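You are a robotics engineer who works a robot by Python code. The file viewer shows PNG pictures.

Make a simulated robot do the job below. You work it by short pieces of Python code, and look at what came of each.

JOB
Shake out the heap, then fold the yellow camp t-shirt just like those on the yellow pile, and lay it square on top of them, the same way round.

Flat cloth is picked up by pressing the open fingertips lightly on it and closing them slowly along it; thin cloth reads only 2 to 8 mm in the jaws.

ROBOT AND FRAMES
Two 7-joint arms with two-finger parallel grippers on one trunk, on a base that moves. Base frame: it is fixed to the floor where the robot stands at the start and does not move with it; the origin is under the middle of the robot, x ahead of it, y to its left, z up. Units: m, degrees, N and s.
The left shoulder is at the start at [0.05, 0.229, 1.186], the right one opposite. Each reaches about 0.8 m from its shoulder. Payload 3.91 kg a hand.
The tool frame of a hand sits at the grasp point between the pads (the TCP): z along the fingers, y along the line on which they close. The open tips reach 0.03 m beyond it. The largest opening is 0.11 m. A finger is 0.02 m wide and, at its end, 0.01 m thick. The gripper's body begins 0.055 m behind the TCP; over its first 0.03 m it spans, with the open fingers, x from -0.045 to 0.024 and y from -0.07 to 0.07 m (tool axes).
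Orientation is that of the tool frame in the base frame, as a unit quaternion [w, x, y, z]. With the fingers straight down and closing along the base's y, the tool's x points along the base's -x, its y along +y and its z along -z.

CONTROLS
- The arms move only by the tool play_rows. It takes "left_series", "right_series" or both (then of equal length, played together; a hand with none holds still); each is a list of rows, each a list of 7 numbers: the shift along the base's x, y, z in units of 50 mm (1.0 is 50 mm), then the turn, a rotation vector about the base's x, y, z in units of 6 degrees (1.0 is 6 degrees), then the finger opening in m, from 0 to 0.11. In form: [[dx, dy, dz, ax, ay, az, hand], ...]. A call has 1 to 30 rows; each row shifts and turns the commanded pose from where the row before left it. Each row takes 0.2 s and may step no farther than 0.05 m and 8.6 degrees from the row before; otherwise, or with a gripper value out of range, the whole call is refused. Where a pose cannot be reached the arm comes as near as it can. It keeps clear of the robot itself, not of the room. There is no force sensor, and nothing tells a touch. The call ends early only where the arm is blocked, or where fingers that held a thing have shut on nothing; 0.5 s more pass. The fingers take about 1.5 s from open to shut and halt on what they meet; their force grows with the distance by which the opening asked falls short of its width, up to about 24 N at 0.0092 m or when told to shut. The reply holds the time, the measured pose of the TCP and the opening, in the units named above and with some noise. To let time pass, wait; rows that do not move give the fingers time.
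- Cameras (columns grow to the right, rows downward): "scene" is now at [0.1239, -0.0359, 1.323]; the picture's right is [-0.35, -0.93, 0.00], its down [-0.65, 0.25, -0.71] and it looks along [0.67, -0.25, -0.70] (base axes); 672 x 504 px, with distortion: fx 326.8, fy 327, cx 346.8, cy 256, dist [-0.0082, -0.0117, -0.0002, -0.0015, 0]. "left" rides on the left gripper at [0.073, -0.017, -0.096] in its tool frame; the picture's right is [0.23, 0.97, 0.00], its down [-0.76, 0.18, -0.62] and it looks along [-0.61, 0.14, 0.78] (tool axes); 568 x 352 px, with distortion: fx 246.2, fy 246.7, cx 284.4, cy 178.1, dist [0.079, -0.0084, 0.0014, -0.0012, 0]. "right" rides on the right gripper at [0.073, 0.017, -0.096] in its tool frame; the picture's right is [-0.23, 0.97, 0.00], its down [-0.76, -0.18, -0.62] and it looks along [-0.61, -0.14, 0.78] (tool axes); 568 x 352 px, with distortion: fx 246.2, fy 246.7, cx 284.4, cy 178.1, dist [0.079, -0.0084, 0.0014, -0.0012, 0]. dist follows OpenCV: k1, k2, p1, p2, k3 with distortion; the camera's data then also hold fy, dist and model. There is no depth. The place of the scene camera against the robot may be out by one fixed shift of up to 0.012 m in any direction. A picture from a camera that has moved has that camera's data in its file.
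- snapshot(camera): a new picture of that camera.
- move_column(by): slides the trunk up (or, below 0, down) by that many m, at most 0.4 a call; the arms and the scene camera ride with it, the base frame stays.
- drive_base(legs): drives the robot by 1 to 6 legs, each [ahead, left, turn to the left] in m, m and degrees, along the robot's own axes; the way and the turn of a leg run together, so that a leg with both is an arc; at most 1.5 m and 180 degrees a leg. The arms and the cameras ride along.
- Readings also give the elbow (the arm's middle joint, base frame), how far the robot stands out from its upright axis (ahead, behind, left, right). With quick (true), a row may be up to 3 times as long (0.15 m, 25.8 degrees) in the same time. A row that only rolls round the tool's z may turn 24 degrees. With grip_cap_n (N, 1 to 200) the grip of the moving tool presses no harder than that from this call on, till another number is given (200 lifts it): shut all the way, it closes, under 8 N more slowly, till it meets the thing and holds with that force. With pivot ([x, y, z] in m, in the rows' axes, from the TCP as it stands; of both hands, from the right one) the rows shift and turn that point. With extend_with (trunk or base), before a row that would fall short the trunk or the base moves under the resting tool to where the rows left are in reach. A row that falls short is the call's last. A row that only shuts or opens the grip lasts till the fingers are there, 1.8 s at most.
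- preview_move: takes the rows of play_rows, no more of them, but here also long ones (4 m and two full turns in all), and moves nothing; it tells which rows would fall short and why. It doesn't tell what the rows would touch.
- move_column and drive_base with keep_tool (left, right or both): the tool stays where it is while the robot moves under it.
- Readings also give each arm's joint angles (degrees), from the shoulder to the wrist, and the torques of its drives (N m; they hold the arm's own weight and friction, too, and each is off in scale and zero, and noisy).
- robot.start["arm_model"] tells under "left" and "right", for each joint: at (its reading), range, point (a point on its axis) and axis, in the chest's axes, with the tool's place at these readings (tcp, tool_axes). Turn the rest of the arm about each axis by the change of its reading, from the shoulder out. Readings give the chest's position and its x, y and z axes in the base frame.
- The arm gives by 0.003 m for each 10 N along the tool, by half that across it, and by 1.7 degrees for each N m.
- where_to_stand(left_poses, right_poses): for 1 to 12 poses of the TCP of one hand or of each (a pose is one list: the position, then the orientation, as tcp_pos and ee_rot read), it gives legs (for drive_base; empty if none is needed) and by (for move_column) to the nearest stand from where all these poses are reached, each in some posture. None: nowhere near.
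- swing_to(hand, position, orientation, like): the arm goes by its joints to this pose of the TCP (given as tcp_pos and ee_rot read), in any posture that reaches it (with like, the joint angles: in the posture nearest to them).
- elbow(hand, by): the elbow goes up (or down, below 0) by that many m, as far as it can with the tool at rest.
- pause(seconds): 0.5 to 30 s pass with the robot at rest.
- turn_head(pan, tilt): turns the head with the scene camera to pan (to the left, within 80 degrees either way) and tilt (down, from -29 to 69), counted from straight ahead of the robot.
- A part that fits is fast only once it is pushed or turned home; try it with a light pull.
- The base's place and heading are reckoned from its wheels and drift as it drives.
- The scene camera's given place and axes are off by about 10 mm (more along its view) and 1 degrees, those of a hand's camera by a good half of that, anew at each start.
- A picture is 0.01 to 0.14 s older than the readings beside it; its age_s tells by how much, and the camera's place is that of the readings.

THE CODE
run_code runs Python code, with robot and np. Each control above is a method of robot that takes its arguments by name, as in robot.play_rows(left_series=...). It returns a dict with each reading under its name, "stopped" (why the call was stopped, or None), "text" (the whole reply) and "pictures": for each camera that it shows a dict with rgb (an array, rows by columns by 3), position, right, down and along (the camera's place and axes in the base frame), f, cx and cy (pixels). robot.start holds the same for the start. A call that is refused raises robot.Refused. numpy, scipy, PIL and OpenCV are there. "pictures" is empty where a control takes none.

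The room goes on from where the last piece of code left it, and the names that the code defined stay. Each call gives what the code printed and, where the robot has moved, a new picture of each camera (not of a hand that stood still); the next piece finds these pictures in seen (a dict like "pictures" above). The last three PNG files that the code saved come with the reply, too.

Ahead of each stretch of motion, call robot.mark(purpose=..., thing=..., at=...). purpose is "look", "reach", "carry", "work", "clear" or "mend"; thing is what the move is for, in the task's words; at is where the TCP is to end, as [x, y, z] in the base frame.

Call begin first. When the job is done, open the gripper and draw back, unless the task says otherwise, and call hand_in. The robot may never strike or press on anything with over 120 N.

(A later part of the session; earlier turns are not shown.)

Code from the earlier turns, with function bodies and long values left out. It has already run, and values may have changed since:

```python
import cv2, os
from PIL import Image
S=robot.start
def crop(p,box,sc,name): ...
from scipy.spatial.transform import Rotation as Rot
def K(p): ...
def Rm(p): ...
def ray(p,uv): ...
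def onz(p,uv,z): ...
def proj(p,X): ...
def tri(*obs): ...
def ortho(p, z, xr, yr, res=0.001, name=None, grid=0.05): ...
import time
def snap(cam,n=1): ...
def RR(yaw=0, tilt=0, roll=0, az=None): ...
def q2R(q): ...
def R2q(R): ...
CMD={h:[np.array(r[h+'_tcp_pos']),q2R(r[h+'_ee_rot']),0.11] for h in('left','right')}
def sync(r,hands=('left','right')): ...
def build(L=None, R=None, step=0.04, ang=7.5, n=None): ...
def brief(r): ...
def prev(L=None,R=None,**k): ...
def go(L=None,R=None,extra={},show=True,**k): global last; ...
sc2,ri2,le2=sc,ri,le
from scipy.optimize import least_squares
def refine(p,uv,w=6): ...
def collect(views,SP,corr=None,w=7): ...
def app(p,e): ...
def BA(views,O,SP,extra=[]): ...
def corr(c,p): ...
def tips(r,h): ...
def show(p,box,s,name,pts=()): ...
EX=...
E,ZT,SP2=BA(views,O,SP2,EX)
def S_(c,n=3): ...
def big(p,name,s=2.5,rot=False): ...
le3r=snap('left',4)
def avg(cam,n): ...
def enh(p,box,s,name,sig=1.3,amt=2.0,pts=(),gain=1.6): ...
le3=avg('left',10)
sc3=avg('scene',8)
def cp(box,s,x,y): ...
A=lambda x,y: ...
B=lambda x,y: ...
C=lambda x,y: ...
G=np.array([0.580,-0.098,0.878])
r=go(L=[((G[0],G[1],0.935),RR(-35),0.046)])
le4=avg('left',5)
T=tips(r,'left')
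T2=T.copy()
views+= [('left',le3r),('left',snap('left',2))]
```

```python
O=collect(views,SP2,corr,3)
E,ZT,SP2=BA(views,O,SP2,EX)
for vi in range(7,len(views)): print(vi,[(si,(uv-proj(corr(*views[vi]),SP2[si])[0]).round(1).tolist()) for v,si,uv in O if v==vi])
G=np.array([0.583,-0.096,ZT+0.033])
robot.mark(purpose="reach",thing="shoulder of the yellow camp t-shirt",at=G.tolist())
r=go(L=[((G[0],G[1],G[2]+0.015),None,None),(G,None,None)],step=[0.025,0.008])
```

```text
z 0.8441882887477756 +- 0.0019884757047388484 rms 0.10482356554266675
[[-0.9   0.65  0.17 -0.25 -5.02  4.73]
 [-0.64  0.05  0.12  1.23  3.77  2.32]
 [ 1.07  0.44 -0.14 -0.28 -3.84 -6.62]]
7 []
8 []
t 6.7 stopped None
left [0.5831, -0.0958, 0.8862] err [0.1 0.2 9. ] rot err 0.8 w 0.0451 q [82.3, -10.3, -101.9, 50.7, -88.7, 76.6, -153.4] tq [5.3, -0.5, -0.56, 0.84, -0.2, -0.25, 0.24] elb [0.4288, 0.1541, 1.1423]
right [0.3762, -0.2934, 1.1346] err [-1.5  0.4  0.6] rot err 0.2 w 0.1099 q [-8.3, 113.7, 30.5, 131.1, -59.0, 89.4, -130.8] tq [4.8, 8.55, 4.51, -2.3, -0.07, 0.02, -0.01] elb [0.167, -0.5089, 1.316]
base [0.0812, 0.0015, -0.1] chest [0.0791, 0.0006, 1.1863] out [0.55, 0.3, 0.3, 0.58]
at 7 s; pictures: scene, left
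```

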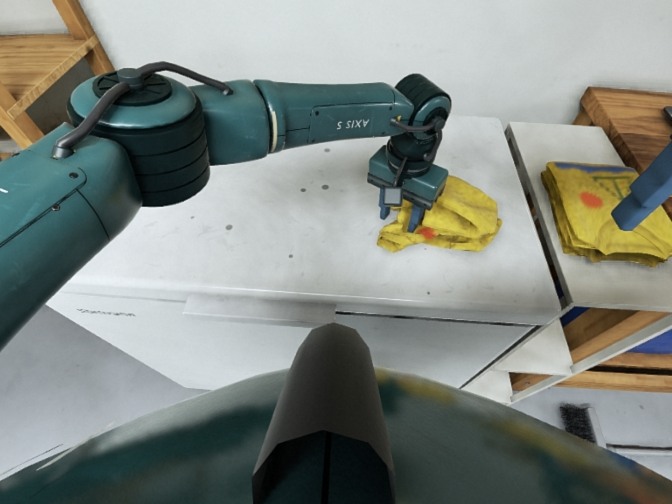

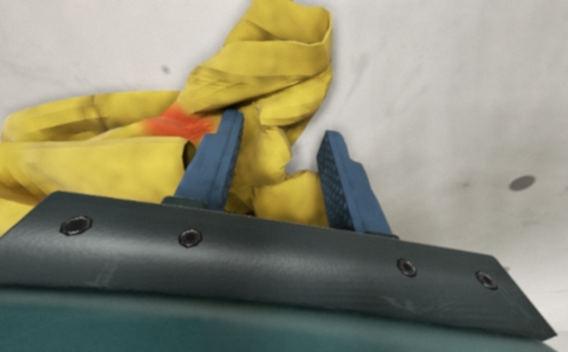

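```python
def refine2(p,uv,w=8,k=10):
    g=cv2.GaussianBlur(p['rgb'].astype(np.float32).mean(2),(0,0),1.0)
    u,v=int(round(uv[0])),int(round(uv[1]))
    if u<w+k or v<w+k or u>g.shape[1]-w-k-1 or v>g.shape[0]-w-k-1: return None
    a=cv2.GaussianBlur(g,(0,0),k/4)[v-w:v+w+1,u-w:u+w+1];j,i=np.unravel_index(a.argmin(),a.shape);u+=i-w;v+=j-w
    a=g[v-k:v+k+1,u-k:u+k+1];b=np.r_[a[0],a[-1],a[:,0],a[:,-1]];bg=np.median(b)
    if b.std()>8 or bg-a.min()<15 or bg<120: return None
    wt=np.clip(bg-a-0.4*(bg-a.min()),0,None);Y,X=np.mgrid[-k:k+1,-k:k+1]
    return np.array([u+(wt*X).sum()/wt.sum(),v+(wt*Y).sum()/wt.sum()])
le5r=snap('left',3)
for nm,p,uvs in[('7',views[7][1],[(356,199),(479,90),(529,163),(243,50)]),('8',views[8][1],[(477,146),(545,120),(469,229),(198,52)]),('9',le5r,[(522,183),(166,70)])]:
    for uv in uvs:
        u=refine2(p,uv,3,9 if nm=='7' else 16) if uv[1]>75 else refine2(p,uv,3,6)
        if u is None: print(nm,uv,None);continue
        X=onz(corr('left',p),u,ZT);i=np.linalg.norm(SP2-X,axis=1).argmin();print(nm,u.round(1),X.round(4),i,((X-SP2[i])*1000).round(1))
```

```text
7 [355.6 199.1] [0.6846 0.0383 0.8442] 0 [1.3 1.6 0. ]
7 [478.4  90.2] [0.5182 0.0925 0.8442] 6 [0.8 2.  0. ]
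7 [529.1 163.3] [0.5818 0.2098 0.8442] 4 [1.  2.3 0. ]
7 [242.2  49.7] [ 0.5326 -0.1395  0.8442] 7 [86.7 -5.1  0. ]
8 [476.6 146.5] [0.6838 0.0374 0.8442] 0 [0.5 0.8 0. ]
8 [544.7 119.4] [0.6756 0.0808 0.8442] 1 [0.4 0.9 0. ]
8 [468.6 228.1] [0.7979 0.0366 0.8442] 2 [0.1 0.8 0. ]
8 [197.4  52.2] [ 0.5317 -0.1409  0.8442] 7 [85.8 -6.5  0. ]
9 [522.5 183.5] [0.684  0.0376 0.8442] 0 [0.8 1.  0. ]
9 [165.4  69.1] [ 0.5317 -0.1413  0.8442] 7 [85.8 -6.9  0. ]
at 9 s; pictures: none, as the robot has not moved
```

```python
G2=G+[0,0,0.004]
r=go(L=[(G2,None,0.036),(None,None,0.0),(None,None,0.0)],n=[1,6,2])
le=avg('left',2);enh(le,(120,20,460,260),3,'a.png',amt=1.2,gain=1.2)
```

```text
t 17.0 stopped None
left [0.5822, -0.0979, 0.887] err [-0.8 -1.9  5.8] rot err 0.5 w 0.0089 q [82.5, -10.6, -101.9, 50.7, -88.6, 77.0, -153.1] tq [9.19, 1.46, 0.28, -0.38, -0.36, 0.21, 0.16] elb [0.429, 0.1529, 1.1431]
right [0.3767, -0.2939, 1.1344] err [-1.  -0.1  0.4] rot err 0.1 w 0.1099 q [-8.2, 113.7, 30.5, 131.0, -58.9, 89.4, -130.9] tq [5.39, 9.17, 4.73, -2.62, 0.0, 0.09, -0.02] elb [0.167, -0.5089, 1.316]
base [0.0813, 0.0014, -0.1] chest [0.0797, 0.0, 1.1858] out [0.55, 0.3, 0.3, 0.58]
at 17 s; pictures: scene, left, a.png
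```

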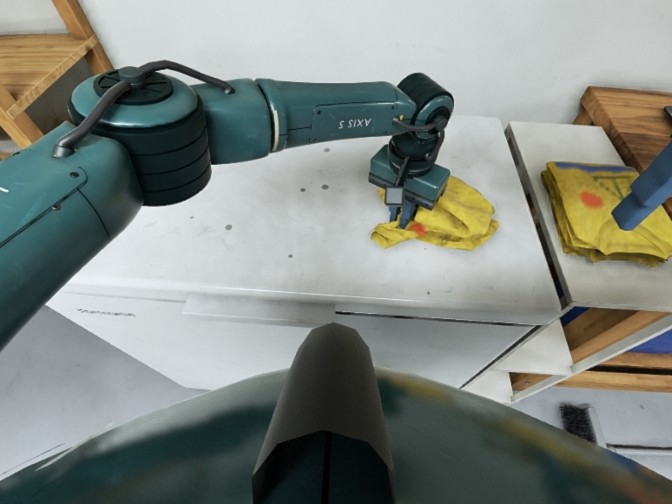

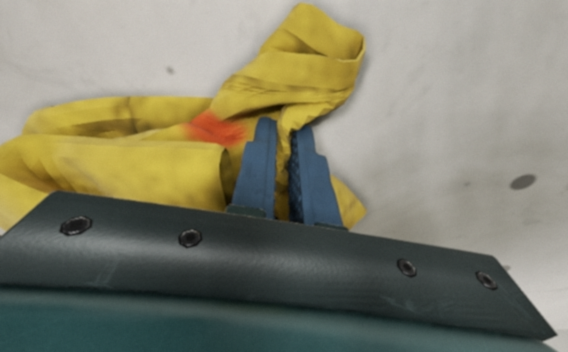

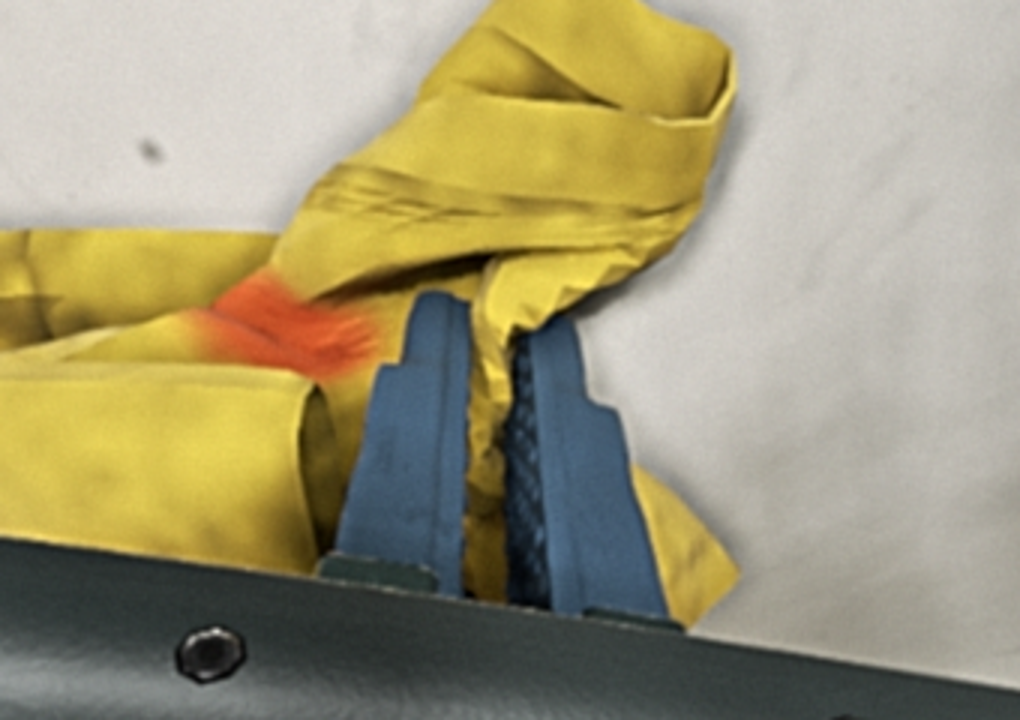

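```python
for tl in (0,30,50):
    print(tl);prev(L=[((0.58,-0.07,1.02),RR(-20),None),((0.56,0.04,1.2),RR(35,tl/2,az=0),None),((0.54,0.12,1.36),RR(90,tl,az=0),None)])
```

```text
0
every row is in reach
30
every row is in reach
50
every row is in reach
at 17 s; pictures: scene
```

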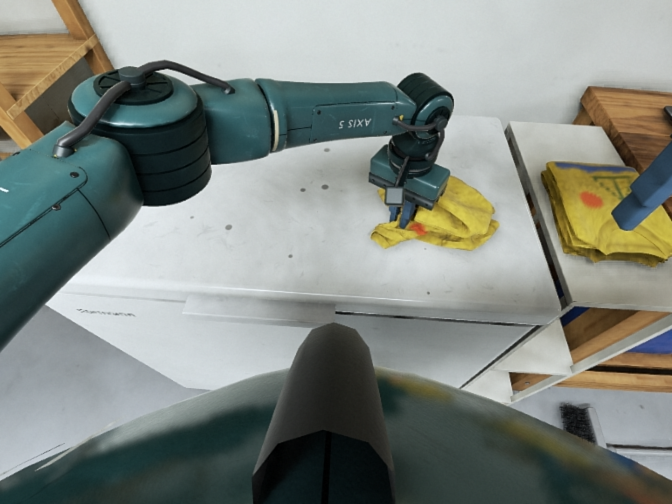

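```python
robot.mark(purpose="work",thing="lift the heap by a shoulder to shake it out",at=[0.54,0.12,1.36])
t=time.time()
r=go(L=[((0.58,-0.07,1.02),RR(-20),None),((0.56,0.04,1.2),RR(35),None),((0.54,0.12,1.36),RR(90),None)])
print(time.time()-t)
r=robot.turn_head(pan=5,tilt=28);last=r
sc=avg('scene',3);big(sc,'a.png',2)
```

```text
t 21.6 stopped None
left [0.5393, 0.1203, 1.3606] err [-0.7  0.3  0.6] rot err 0.2 w 0.0043 q [140.8, 14.6, -109.6, 55.6, -46.1, 113.6, -48.2] tq [10.65, 0.64, 2.14, -3.56, -0.03, -0.06, 0.21] elb [0.3291, 0.2892, 1.4181]
right [0.3776, -0.294, 1.1342] err [-0.1 -0.2  0.2] rot err 0.1 w 0.1099 q [-8.3, 113.7, 30.5, 131.0, -59.0, 89.4, -130.9] tq [4.94, 8.67, 4.59, -2.42, -0.06, 0.0, 0.01] elb [0.167, -0.5089, 1.316]
base [0.0812, 0.0014, -0.1] chest [0.0806, 0.0001, 1.1862] out [0.51, 0.3, 0.36, 0.58]
79.24916100502014
at 23 s; pictures: scene, left, a.png
```

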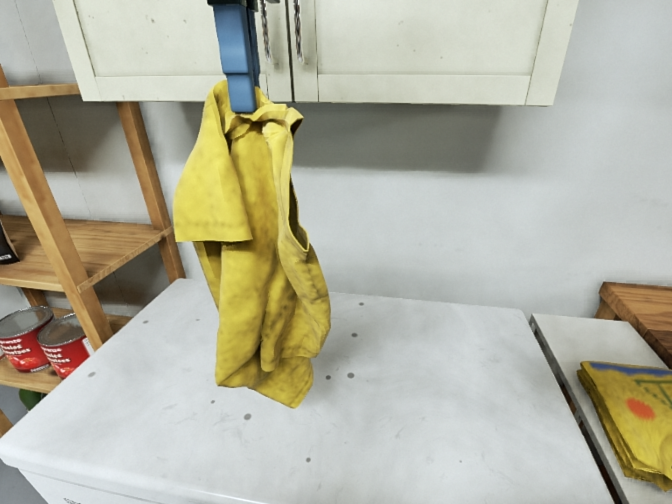

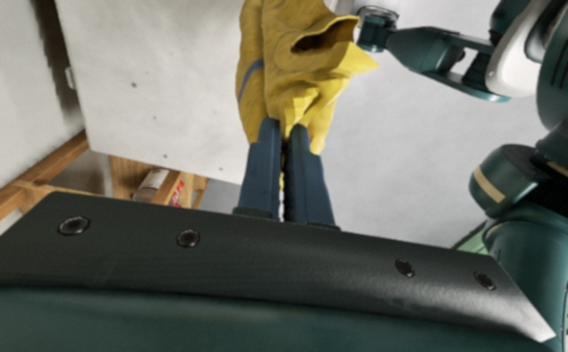

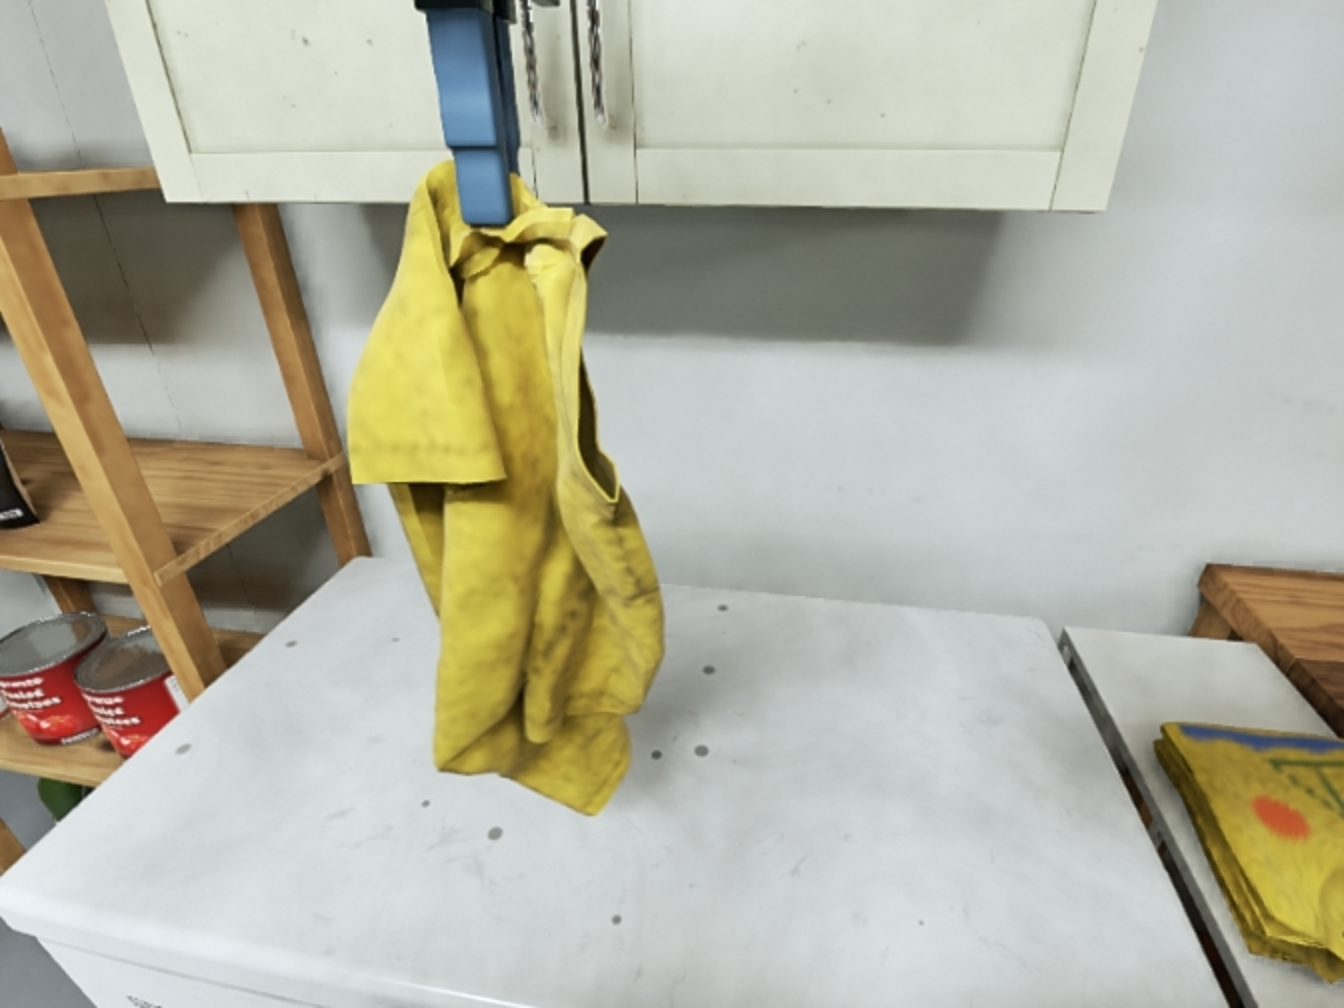

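```python
def onx(p,uv,x):
    d=ray(p,uv); o=np.array(p['position']); r=o+d*((x-o[0])/d[:,0])[:,None]
    return r[0].round(4) if np.ndim(uv)==1 else r.round(4)
sc=avg('scene',6);le=avg('left',4);sc5,le5=sc,le
print(sc['position'])
print(onx(sc,[(307,250),(328,295),(331,320),(320,355),(296,407),(243,112),(302,117)],0.53))
for x in(0.6,0.65,0.7,0.75): print(x,onx(sc,[(83,101),(553,105),(300,62)],x).tolist())
enh(sc,(160,60,380,420),3,'a.png',sig=0.9,amt=0.8,gain=1.3)
enh(le,(200,0,420,180),5,'b.png',amt=1.2,gain=1.2)
ri=avg('right',1);big(ri,'c.png',2)
```

```text
[0.23118546 0.01071084 1.35681189]
[[0.53   0.0742 1.1971]
 [0.53   0.0535 1.1407]
 [0.53   0.0508 1.1048]
 [0.53   0.066  1.047 ]
 [0.53   0.1046 0.9416]
 [0.53   0.1225 1.3296]
 [0.53   0.0712 1.326 ]]
0.6 [[0.6, 0.3275, 1.3343], [0.6, -0.1684, 1.3337], [0.6, 0.0842, 1.3692]]
0.65 [[0.65, 0.3705, 1.3312], [0.65, -0.1927, 1.3305], [0.65, 0.0941, 1.3709]]
0.7 [[0.7, 0.4134, 1.3282], [0.7, -0.217, 1.3274], [0.7, 0.1041, 1.3726]]
0.75 [[0.75, 0.4564, 1.3251], [0.75, -0.2413, 1.3243], [0.75, 0.114, 1.3743]]
at 24 s; pictures: a.png, b.png, c.png
```

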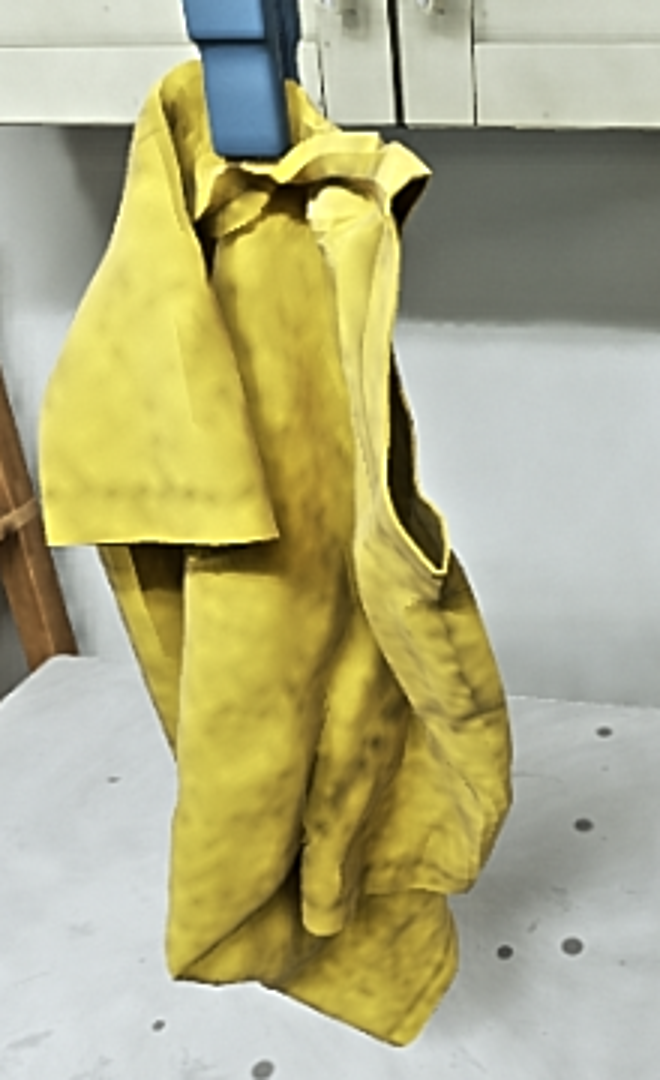

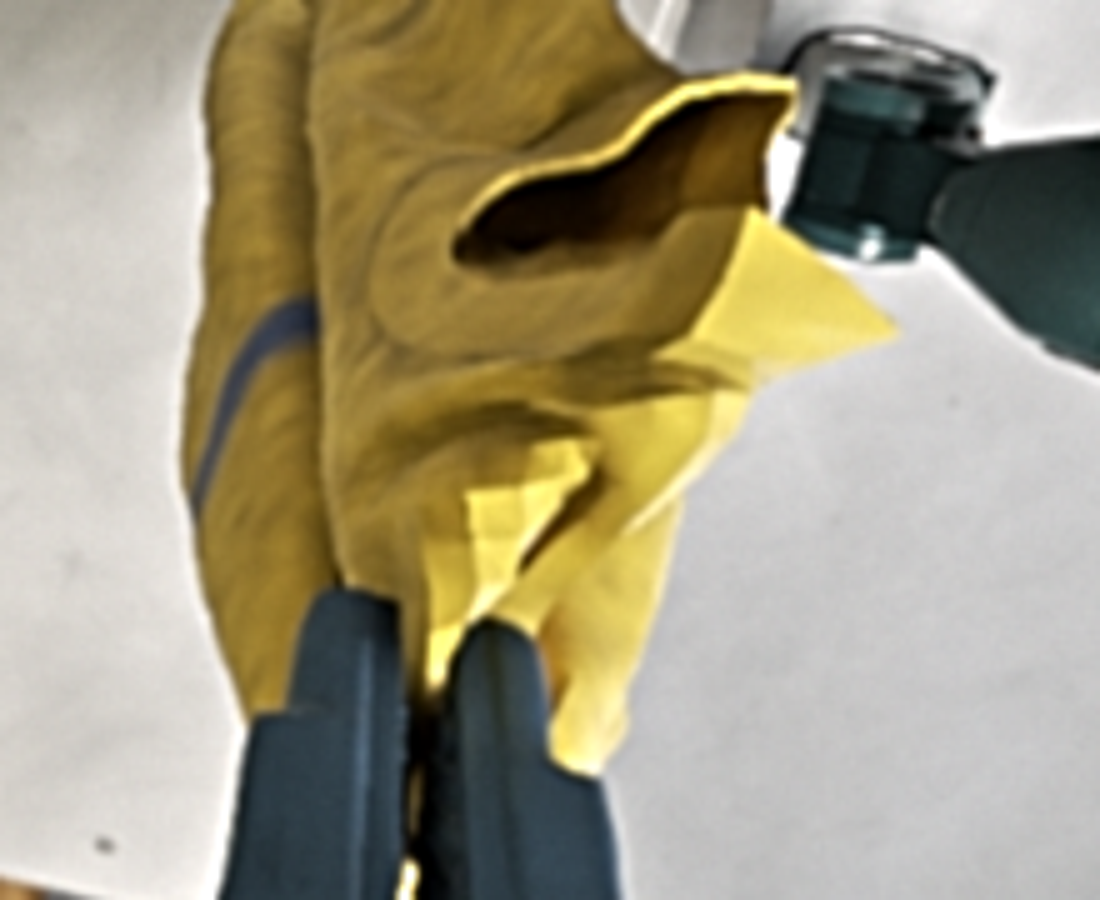

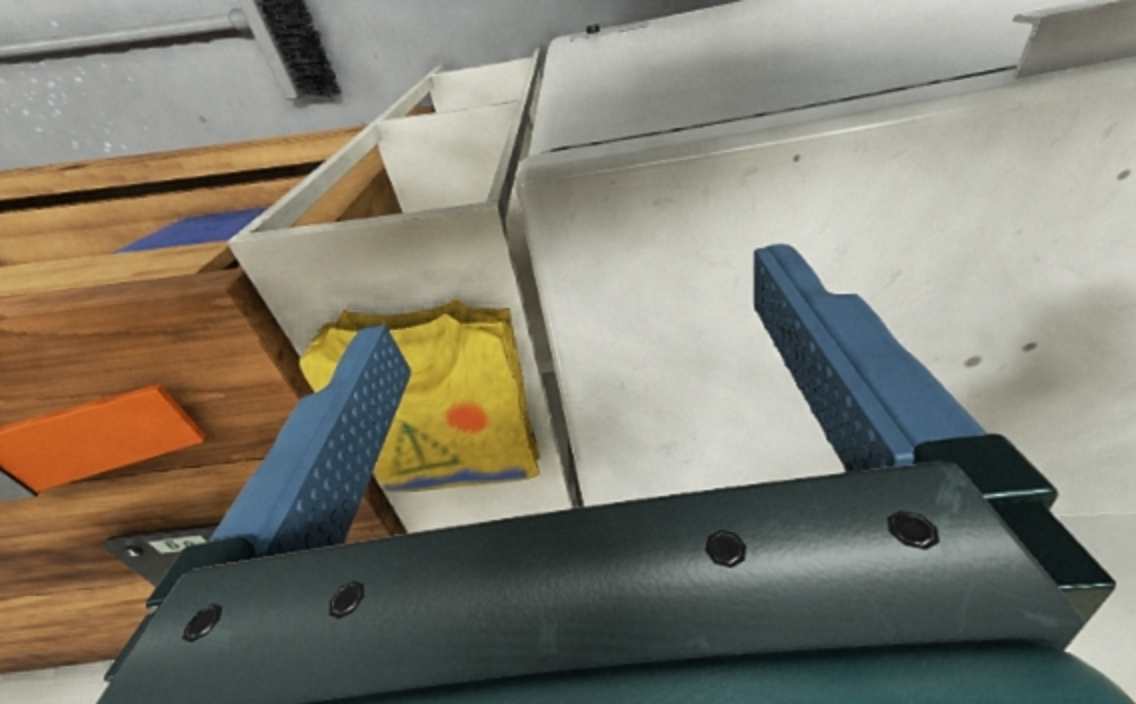

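```python
A=lambda x,y:(sc5,cp((160,60),3,x,y));B=lambda x,y:(le5,cp((200,0),5,x,y))
print('collar R',tri(A(443,573),B(795,85)))
print('collar L',tri(A(432,172),B(900,330)))
PRE=np.array([0.50,-0.07,1.16])
for tl in (90,75,60):
    print(tl);prev(R=[((0.44,-0.2,1.15),RR(-45,tl/2,az=90),0.09),(PRE,RR(-90,tl,az=90),0.07)])
```

```text
collar R (array([0.49  , 0.0657, 1.218 ]), [0.0001, 0.0001])
collar L (array([0.5038, 0.0696, 1.3299]), [0.0049, 0.0049])
90
every row is in reach
75
every row is in reach
60
every row is in reach
at 24 s; pictures: scene
```

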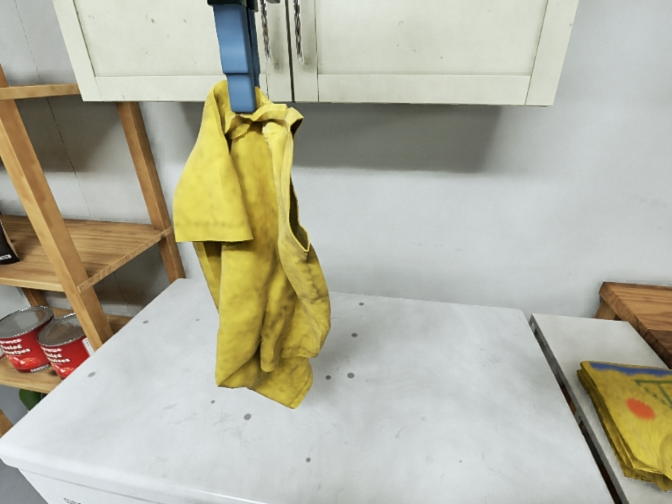

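```python
PRE=np.array([0.48,-0.07,1.17])
robot.mark(purpose="reach",thing="other shoulder of the yellow camp t-shirt",at=[0.5,0.05,1.16])
r=go(R=[((0.43,-0.2,1.15),RR(-45,40,az=90),0.09),(PRE,RR(-90,80,az=90),0.07)])
ri=avg('right',4);sc=avg('scene',4);sc6,ri6=sc,ri
q=enh(ri,None,None,None,sig=0.9,amt=0.8,gain=1.3)
Image.fromarray(q['rgb']).crop((130,0,470,260)).rotate(180).resize((1360,1040),Image.BICUBIC).save('a.png')
enh(sc,(240,180,400,400),5,'b.png',sig=0.9,amt=0.8,gain=1.3)
```

```text
t 28.0 stopped None
left [0.5397, 0.1202, 1.3604] err [-0.3  0.2  0.4] rot err 0.2 w 0.0043 q [140.7, 14.4, -109.5, 55.2, -46.3, 113.8, -48.5] tq [11.02, 0.57, 2.15, -3.1, -0.03, -0.2, 0.18] elb [0.3288, 0.2881, 1.4171]
right [0.4794, -0.0708, 1.17] err [-0.6 -0.8  0. ] rot err 0.1 w 0.0699 q [-54.5, 124.2, 50.5, 117.5, 18.4, 36.6, -103.9] tq [10.19, 4.88, 6.24, -0.9, 0.46, 0.22, -0.02] elb [0.29, -0.4769, 1.2829]
base [0.0812, 0.0014, -0.1] chest [0.0806, -0.0, 1.1853] out [0.52, 0.3, 0.36, 0.55]
at 28 s; pictures: scene, right, a.png, b.png
```

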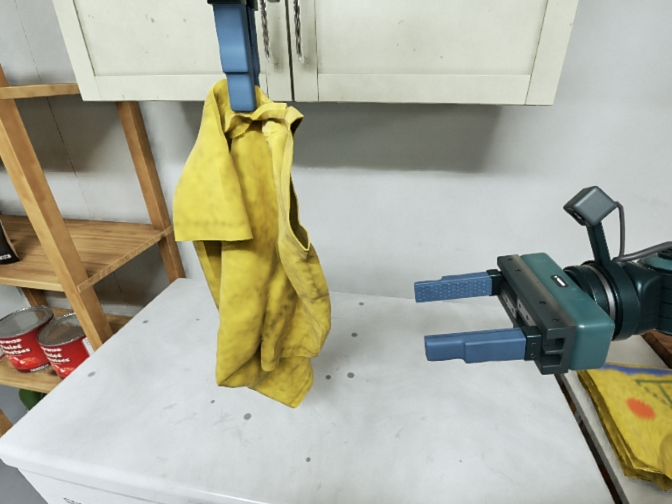

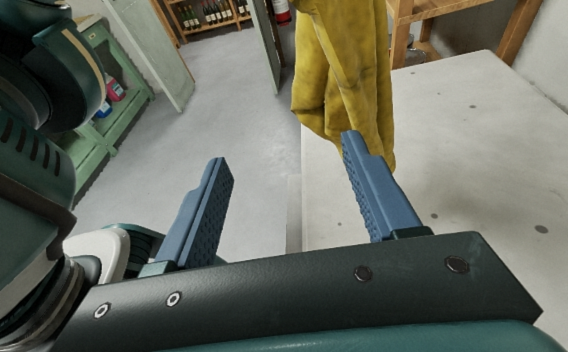

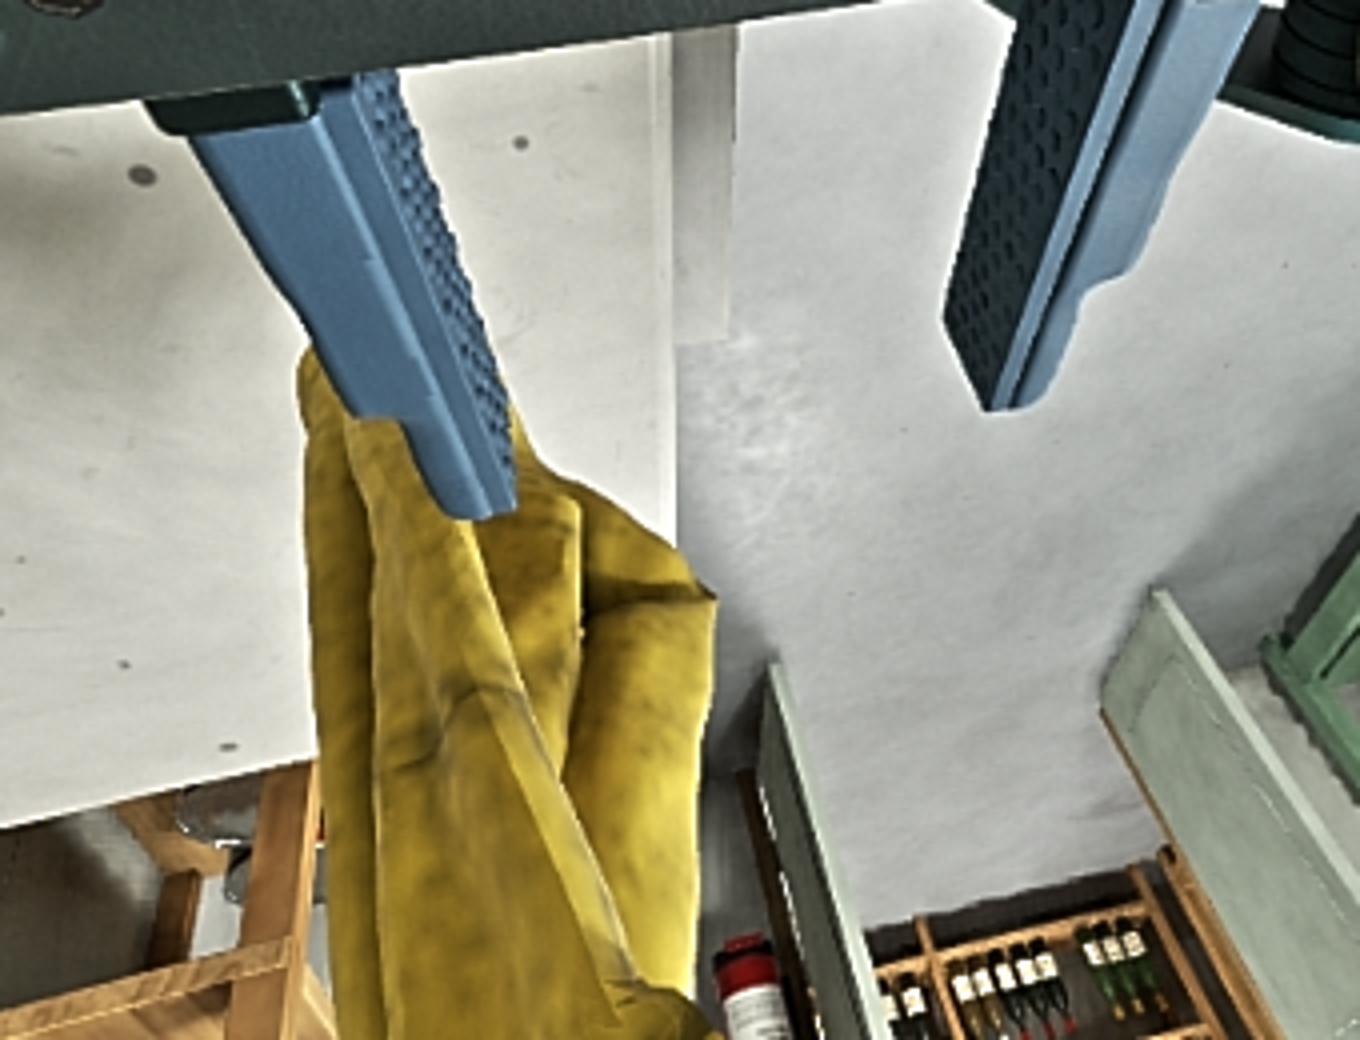

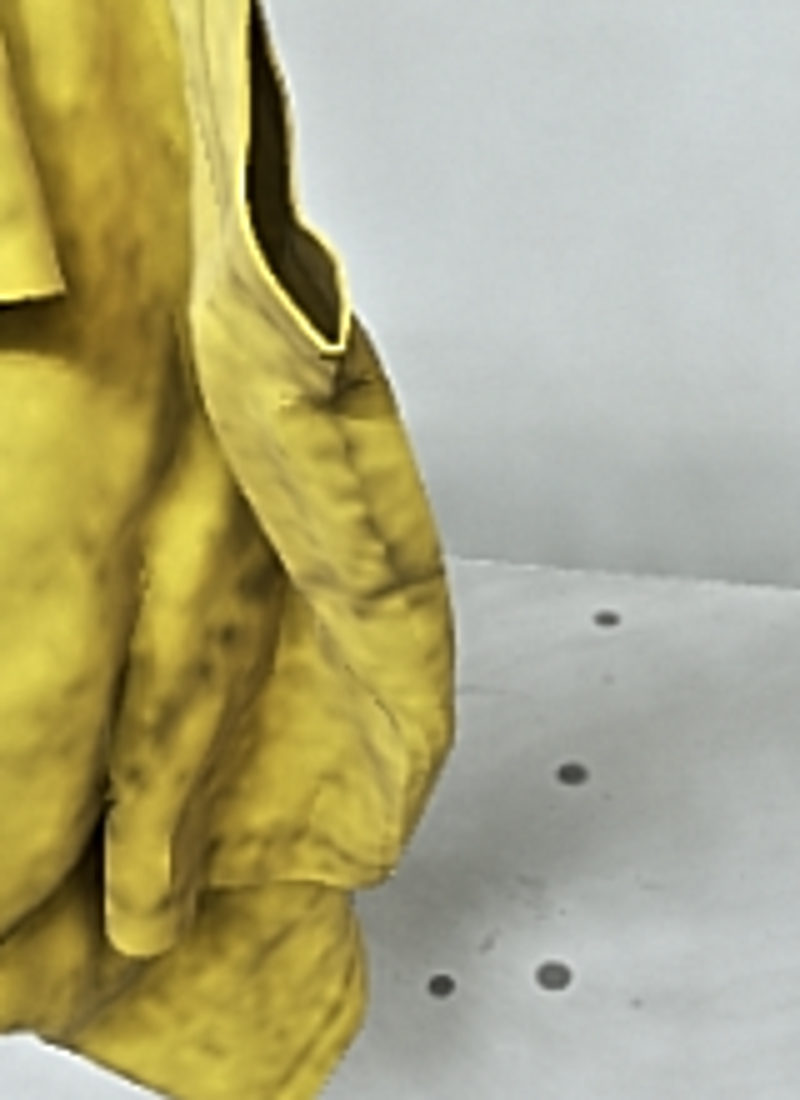

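```python
A=lambda x,y:(sc6,cp((240,180),5,x,y));B=lambda x,y:(ri6,(470-x/4-.5,260-y/4-.5))
print('armhole/shoulder',tri(A(400,585),B(518,692)))
print('collar/shoulder',tri(A(338,408),B(635,980)))
print('armhole front',tri(A(443,572),B(470,690)))
print('hem corner L',tri((sc6,(217,385)),B(716,598)))
print('pleat',tri(A(140,955),B(575,505)))
```

```text
armhole/shoulder (array([0.5322, 0.0641, 1.1379]), [0.0019, 0.0019])
collar/shoulder (array([0.5129, 0.0716, 1.1966]), [0.0033, 0.0033])
armhole front (array([0.5406, 0.0558, 1.1379]), [0.0035, 0.0035])
hem corner L (array([0.4738, 0.1762, 1.0531]), [0.0036, 0.0036])
pleat (array([0.519 , 0.134 , 1.0295]), [0.0036, 0.0036])
at 28 s; pictures: none, as the robot has not moved
```

```python
az=55;dv=np.array([np.cos(np.radians(az)),np.sin(np.radians(az)),0])
seam=np.array([0.529,0.064,1.15]);Rg=RR(az-180,88,az=az)
print(Rg.as_matrix().round(2))
robot.mark(purpose="reach",thing="other shoulder of the yellow camp t-shirt",at=(seam-0.008*dv).tolist())
prev(R=[(seam-0.05*dv,Rg,0.07),(seam-0.008*dv,None,None)])
r=go(R=[(seam-0.05*dv,Rg,0.07)],step=0.03)
ri=avg('right',3);sc=avg('scene',3);sc7,ri7=sc,ri
T=tips(r,'right')+0.042*dv
enh(ri,(130,0,470,260),4,'a.png',sig=0.9,amt=0.8,gain=1.3,pts=T)
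enh(sc,(220,180,420,400),5,'b.png',sig=0.9,amt=0.8,gain=1.3,pts=T)
```

```text
[[ 0.02  0.82  0.57]
 [ 0.03 -0.57  0.82]
 [ 1.   -0.   -0.03]]
right hand would fall short: row 3, 4, 5 (row 3: joint 1 at its end (1 is at the shoulder); short by 0.016 m and 6.0 degrees; another posture of the arm reaches the last pose; with extend_with the robot looks for a place from which the rows are in reach)
t 29.1 stopped None
left [0.5395, 0.1207, 1.3605] err [-0.5  0.7  0.5] rot err 0.2 w 0.0043 q [140.7, 14.7, -109.6, 55.7, -46.3, 113.5, -48.3] tq [11.21, 1.71, 2.41, -3.03, 0.03, -0.27, 0.21] elb [0.3289, 0.289, 1.418]
right [0.4881, -0.0297, 1.1611] err [-12.2 -52.7  11.1] rot err 20.1 w 0.0699 q [-66.7, 124.6, 62.5, 127.0, 52.8, 10.1, -138.8] tq [9.2, 2.82, 6.03, -0.13, 0.07, 0.82, -0.08] elb [0.309, -0.4739, 1.2539]
base [0.0813, 0.0014, -0.1] chest [0.0806, 0.0001, 1.1868] out [0.52, 0.3, 0.36, 0.54]
at 29 s; pictures: scene, right, a.png, b.png
```

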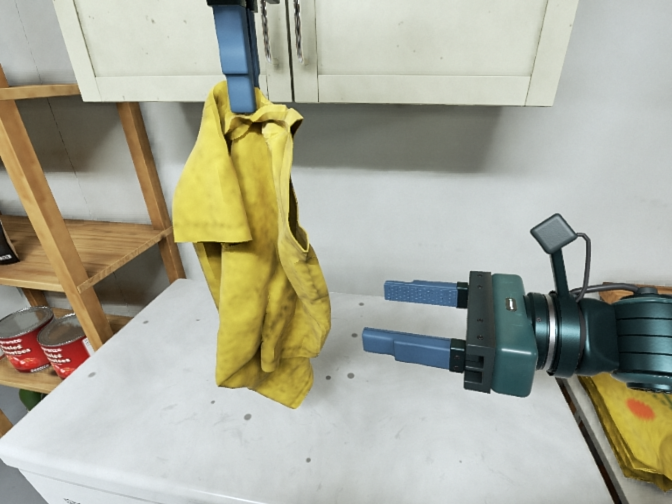

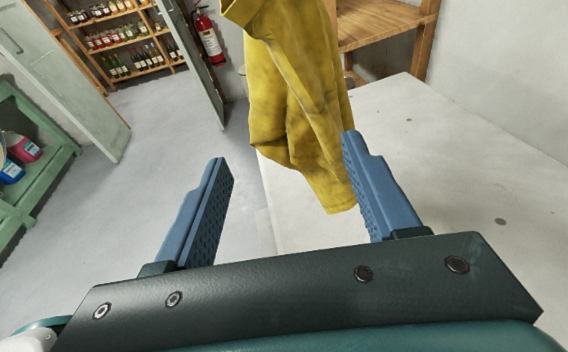

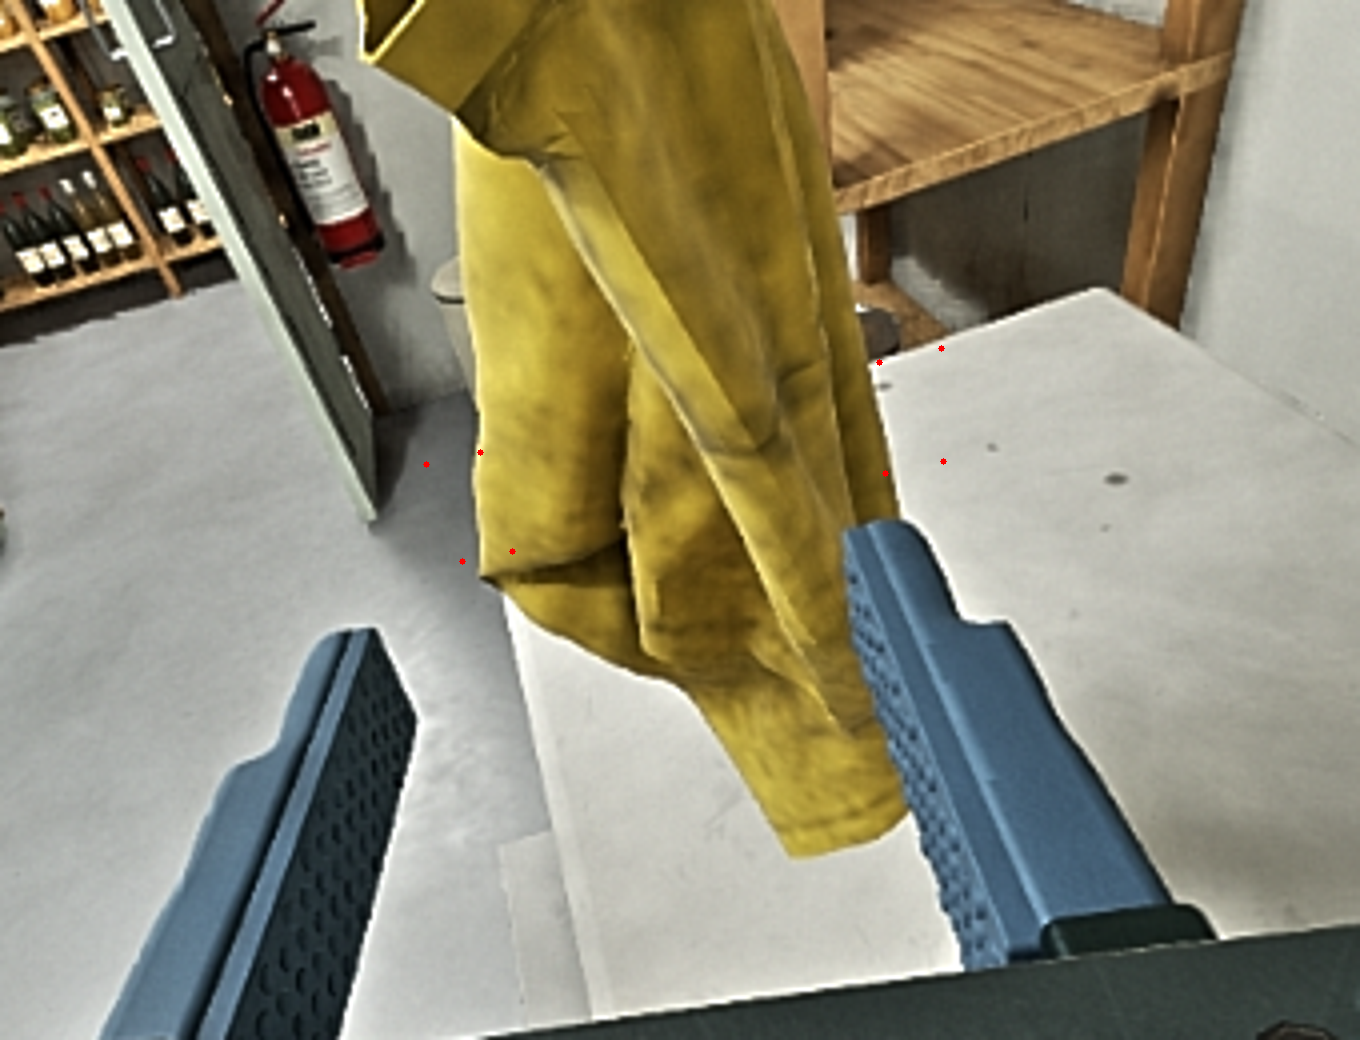

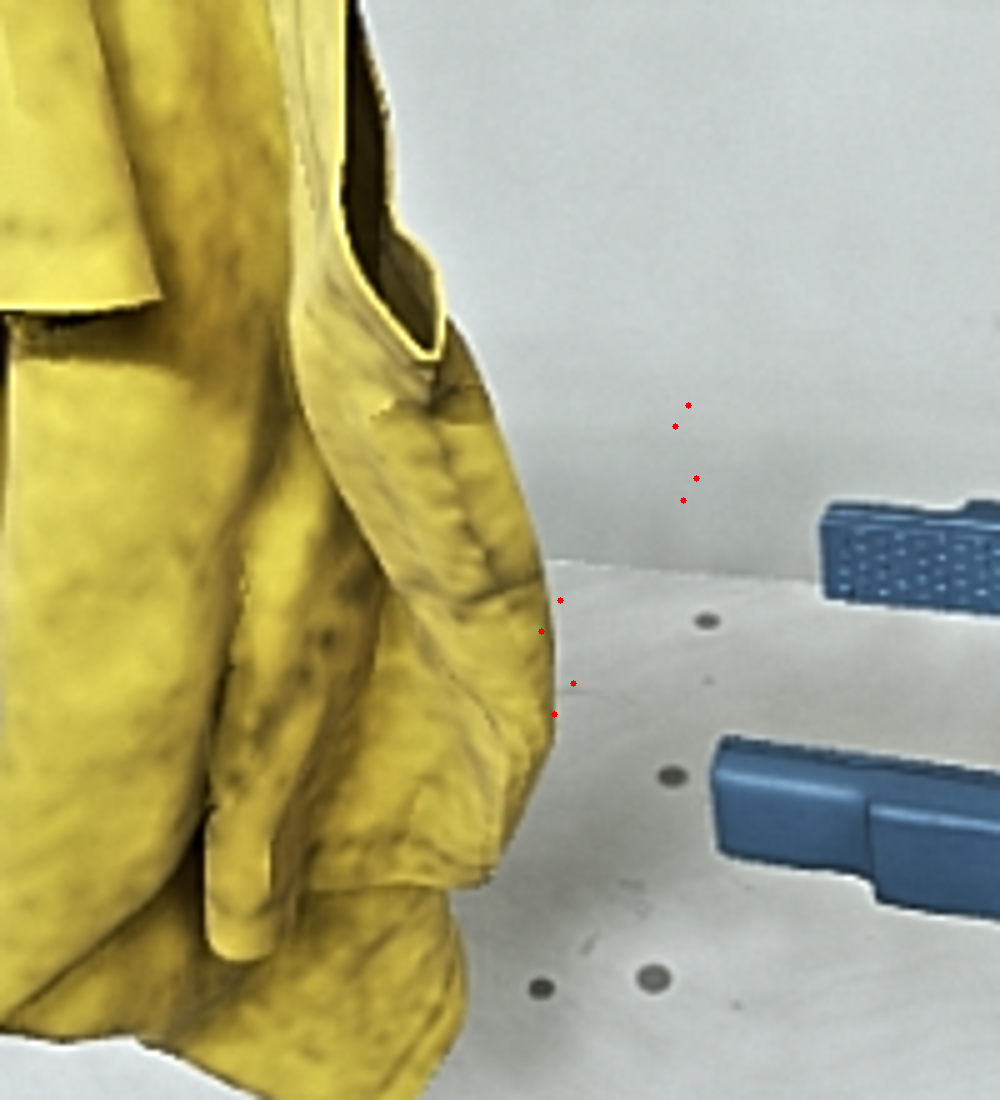

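```python
print(last['text'])
sync(last,['right'])
AM=S['arm_model']
def FK(h,q):
    m=AM[h];R=np.eye(3);t=np.zeros(3);pts=[];axs=[]
    for i in range(7):
        a=np.array(m['axis'][i]);a=a/np.linalg.norm(a);p=np.array(m['point'][i])
        pts.append(R@p+t);axs.append(R@a)
        Ri=Rot.from_rotvec(a*np.radians(q[i]-m['at'][i])).as_matrix()
        t=R@(p-Ri@p)+t;R=R@Ri
    return R@np.array(m['tcp'])+t,R@np.array(m['tool_axes']).T,np.array(pts),np.array(axs)
def chest(r): return np.array(r['chest position']),np.array(r['chest axes']).T
for h in('left','right'):
    p,R,pts,_=FK(h,last[h+'_joint angles']);c,M=chest(last);print(h,c+M@p,last[h+'_tcp_pos'],c+M@pts[3],last[h+'_elbow'],np.degrees((Rot.from_matrix(M@R)*q2R(last[h+'_ee_rot']).inv()).magnitude()))
def IK(h,pos,R,q0,c=None,M=None,ez=None,marg=3,wq=0.002):
    if c is None: c,M=chest(last)
    p=M.T@(np.array(pos)-c);Rt=M.T@R.as_matrix();rg=np.array(AM[h]['range']);lo,hi=rg[:,0]+marg,rg[:,1]-marg
    q0=np.clip(np.array(q0,float),lo+.01,hi-.01)
    def f(q):
        a,B,pts,_=FK(h,q);e=[*(a-p)*10,*Rot.from_matrix(B@Rt.T).as_rotvec()*2,*np.radians(q-q0)*wq]
        if ez is not None: e.append((pts[3][2]+c[2]-ez)*0.5)
        return e
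    s=least_squares(f,q0,bounds=(lo,hi),x_scale=30,max_nfev=80)
    a,B,pts,_=FK(h,s.x)
    return s.x.round(1),round(float(np.linalg.norm(a-p)),4),round(float(np.degrees(Rot.from_matrix(B@Rt.T).magnitude())),1),(c+M@pts[[1,3,5]].T.T@np.eye(3) if False else (c+pts[[1,3,5]]@M.T).round(3))
for ez in(1.25,1.2,1.15,1.1,1.05,1.0):
    print(ez,IK('right',CMD['right'][0],CMD['right'][1],last['right_joint angles'],ez=ez)[:3],IK('right',seam-0.008*dv,Rg,last['right_joint angles'],ez=ez)[:3])
```

```text
time: 29.1
left_tcp_pos: [0.5395, 0.1207, 1.3605]
left_ee_rot: [0.0, -0.706, 0.708, 0.0]
left_width: 0.0043
left_joint angles: [140.7, 14.7, -109.6, 55.7, -46.3, 113.5, -48.3]
left_joint torques: [11.21, 1.71, 2.41, -3.03, 0.03, -0.27, 0.21]
left_elbow: [0.3289, 0.289, 1.418]
right_tcp_pos: [0.4881, -0.0297, 1.1611]
right_ee_rot: [-0.4, 0.591, 0.455, 0.532]
right_width: 0.0699
right_joint angles: [-66.7, 124.6, 62.5, 127.0, 52.8, 10.1, -138.8]
right_joint torques: [9.2, 2.82, 6.03, -0.13, 0.07, 0.82, -0.08]
right_elbow: [0.309, -0.4739, 1.2539]
right hand out of reach, approached as far as the arm can: row 3 (row 3: joint 1 at its end (1 is at the shoulder); short by 0.016 m and 6.0 degrees)
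right joints allow a turn about the tool's z of: [330.0, -30.0]
trunk travel left (down, up): [-0.406, 0.097]
robot x, y, heading: [0.0813, 0.0014, -0.1]
stands out: [0.52, 0.3, 0.36, 0.54]
chest position: [0.0806, 0.0001, 1.1868]
chest axes: [[1.0, -0.0005, 0.0], [0.0005, 1.0, -0.0001], [0.0, 0.0001, 1.0]]
head pan, tilt: [4.9, 27.9]
left [0.53987257 0.12091227 1.36073138] [0.5395, 0.1207, 1.3605] [0.32885303 0.28942071 1.41827226] [0.3289, 0.289, 1.418] 0.16408522807538664
right [ 0.48808712 -0.03000927  1.16077042] [0.4881, -0.0297, 1.1611] [ 0.3090904  -0.47410669  1.25378906] [0.309, -0.4739, 1.2539] 0.16423796139146687
1.25 (array([ -63. ,  125.9,   58.2,  127.1,   62. ,   12.2, -147. ]), 0.0, 0.0) (array([ -63. ,  144. ,   56.6,  114.9,   96.9,   17.4, -169. ]), 0.0304, 17.5)
1.2 (array([ -63. ,  125.8,   58.2,  127.1,   62. ,   12.2, -147. ]), 0.0001, 0.0) (array([ -63. ,  144. ,   56.6,  114.9,   96.9,   17.4, -169. ]), 0.0304, 17.5)
1.15 (array([ -63. ,  125.8,   58.2,  127.1,   62. ,   12.2, -147. ]), 0.0001, 0.0) (array([ -63. ,  144. ,   56.6,  114.9,   96.9,   17.4, -169. ]), 0.0304, 17.5)
1.1 (array([ -63. ,  125.8,   58.2,  127.1,   61.9,   12.2, -147. ]), 0.0002, 0.0) (array([ -63. ,  144. ,   56.6,  114.9,   96.9,   17.4, -169. ]), 0.0304, 17.5)
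1.05 (array([ -63. ,  125.8,   58.2,  127.1,   61.9,   12.2, -146.9]), 0.0002, 0.0) (array([ -63. ,  144. ,   56.6,  114.9,   96.9,   17.5, -169. ]), 0.0304, 17.5)
1.0 (array([ -63. ,  125.8,   58.2,  127.1,   61.9,   12.2, -146.9]), 0.0003, 0.0) (array([ -63. ,  144. ,   56.6,  114.9,   96.8,   17.5, -169. ]), 0.0304, 17.5)
at 29 s; pictures: none, as the robot has not moved
```

```python
rng=np.random.default_rng(0)
pre=seam-0.06*dv
for q0 in ([113,55,-117,127,52,10,-138],[90,30,-90,110,-60,-30,0],[60,20,-60,110,-90,-30,60],[70,20,-70,110,90,30,-150]):
    for ez in(1.2,1.1):
        print(ez,IK('right',pre,Rg,q0,ez=ez))
print(AM['right']['range'])
```

```text
1.2 (array([  94.2,   45.7, -101.4,  134.7,  -12.1,  -34.4,  -78.7]), 0.0, 0.0, array([[ 0.13 , -0.229,  1.187],
       [ 0.361, -0.437,  1.2  ],
       [ 0.386, -0.141,  1.157]]))
1.1 (array([  66.8,   44.7,  -72.8,  134.7,   10.1,  -34. , -114.3]), 0.0, 0.0, array([[ 0.13 , -0.229,  1.187],
       [ 0.348, -0.434,  1.1  ],
       [ 0.386, -0.141,  1.157]]))
1.2 (array([  94.3,   45.7, -101.5,  134.7,  -12.2,  -34.4,  -78.6]), 0.0, 0.0, array([[ 0.13 , -0.229,  1.187],
       [ 0.361, -0.437,  1.2  ],
       [ 0.386, -0.141,  1.157]]))
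1.1 (array([  66.8,   44.7,  -72.9,  134.7,   10.1,  -34. , -114.2]), 0.0, 0.0, array([[ 0.13 , -0.229,  1.187],
       [ 0.348, -0.434,  1.1  ],
       [ 0.386, -0.141,  1.157]]))
1.2 (array([  57.8,   42.1,  -63. ,  134.6, -161. ,   35.8,   52.2]), 0.0007, 0.4, array([[ 0.13 , -0.229,  1.187],
       [ 0.34 , -0.424,  1.065],
       [ 0.387, -0.141,  1.158]]))
1.1 (array([  56.4,   41.6,  -61.9,  134.7, -161. ,   36.1,   51.2]), 0.0002, 0.1, array([[ 0.13 , -0.229,  1.187],
       [ 0.339, -0.422,  1.06 ],
       [ 0.386, -0.141,  1.157]]))
1.2 (array([  94.2,   45.7, -101.4,  134.7,  -12.1,  -34.4,  -78.7]), 0.0, 0.0, array([[ 0.13 , -0.229,  1.187],
       [ 0.361, -0.437,  1.2  ],
       [ 0.386, -0.141,  1.157]]))
1.1 (array([  66.7,   44.7,  -72.8,  134.7,   10.2,  -34. , -114.4]), 0.0, 0.0, array([[ 0.13 , -0.229,  1.187],
       [ 0.347, -0.434,  1.1  ],
       [ 0.386, -0.141,  1.157]]))
[[-66.0, 170.0], [-23.0, 147.0], [-147.0, 147.0], [2.0, 144.0], [-164.0, 164.0], [-115.0, 115.0], [-172.0, 172.0]]
at 29 s; pictures: none, as the robot has not moved
```

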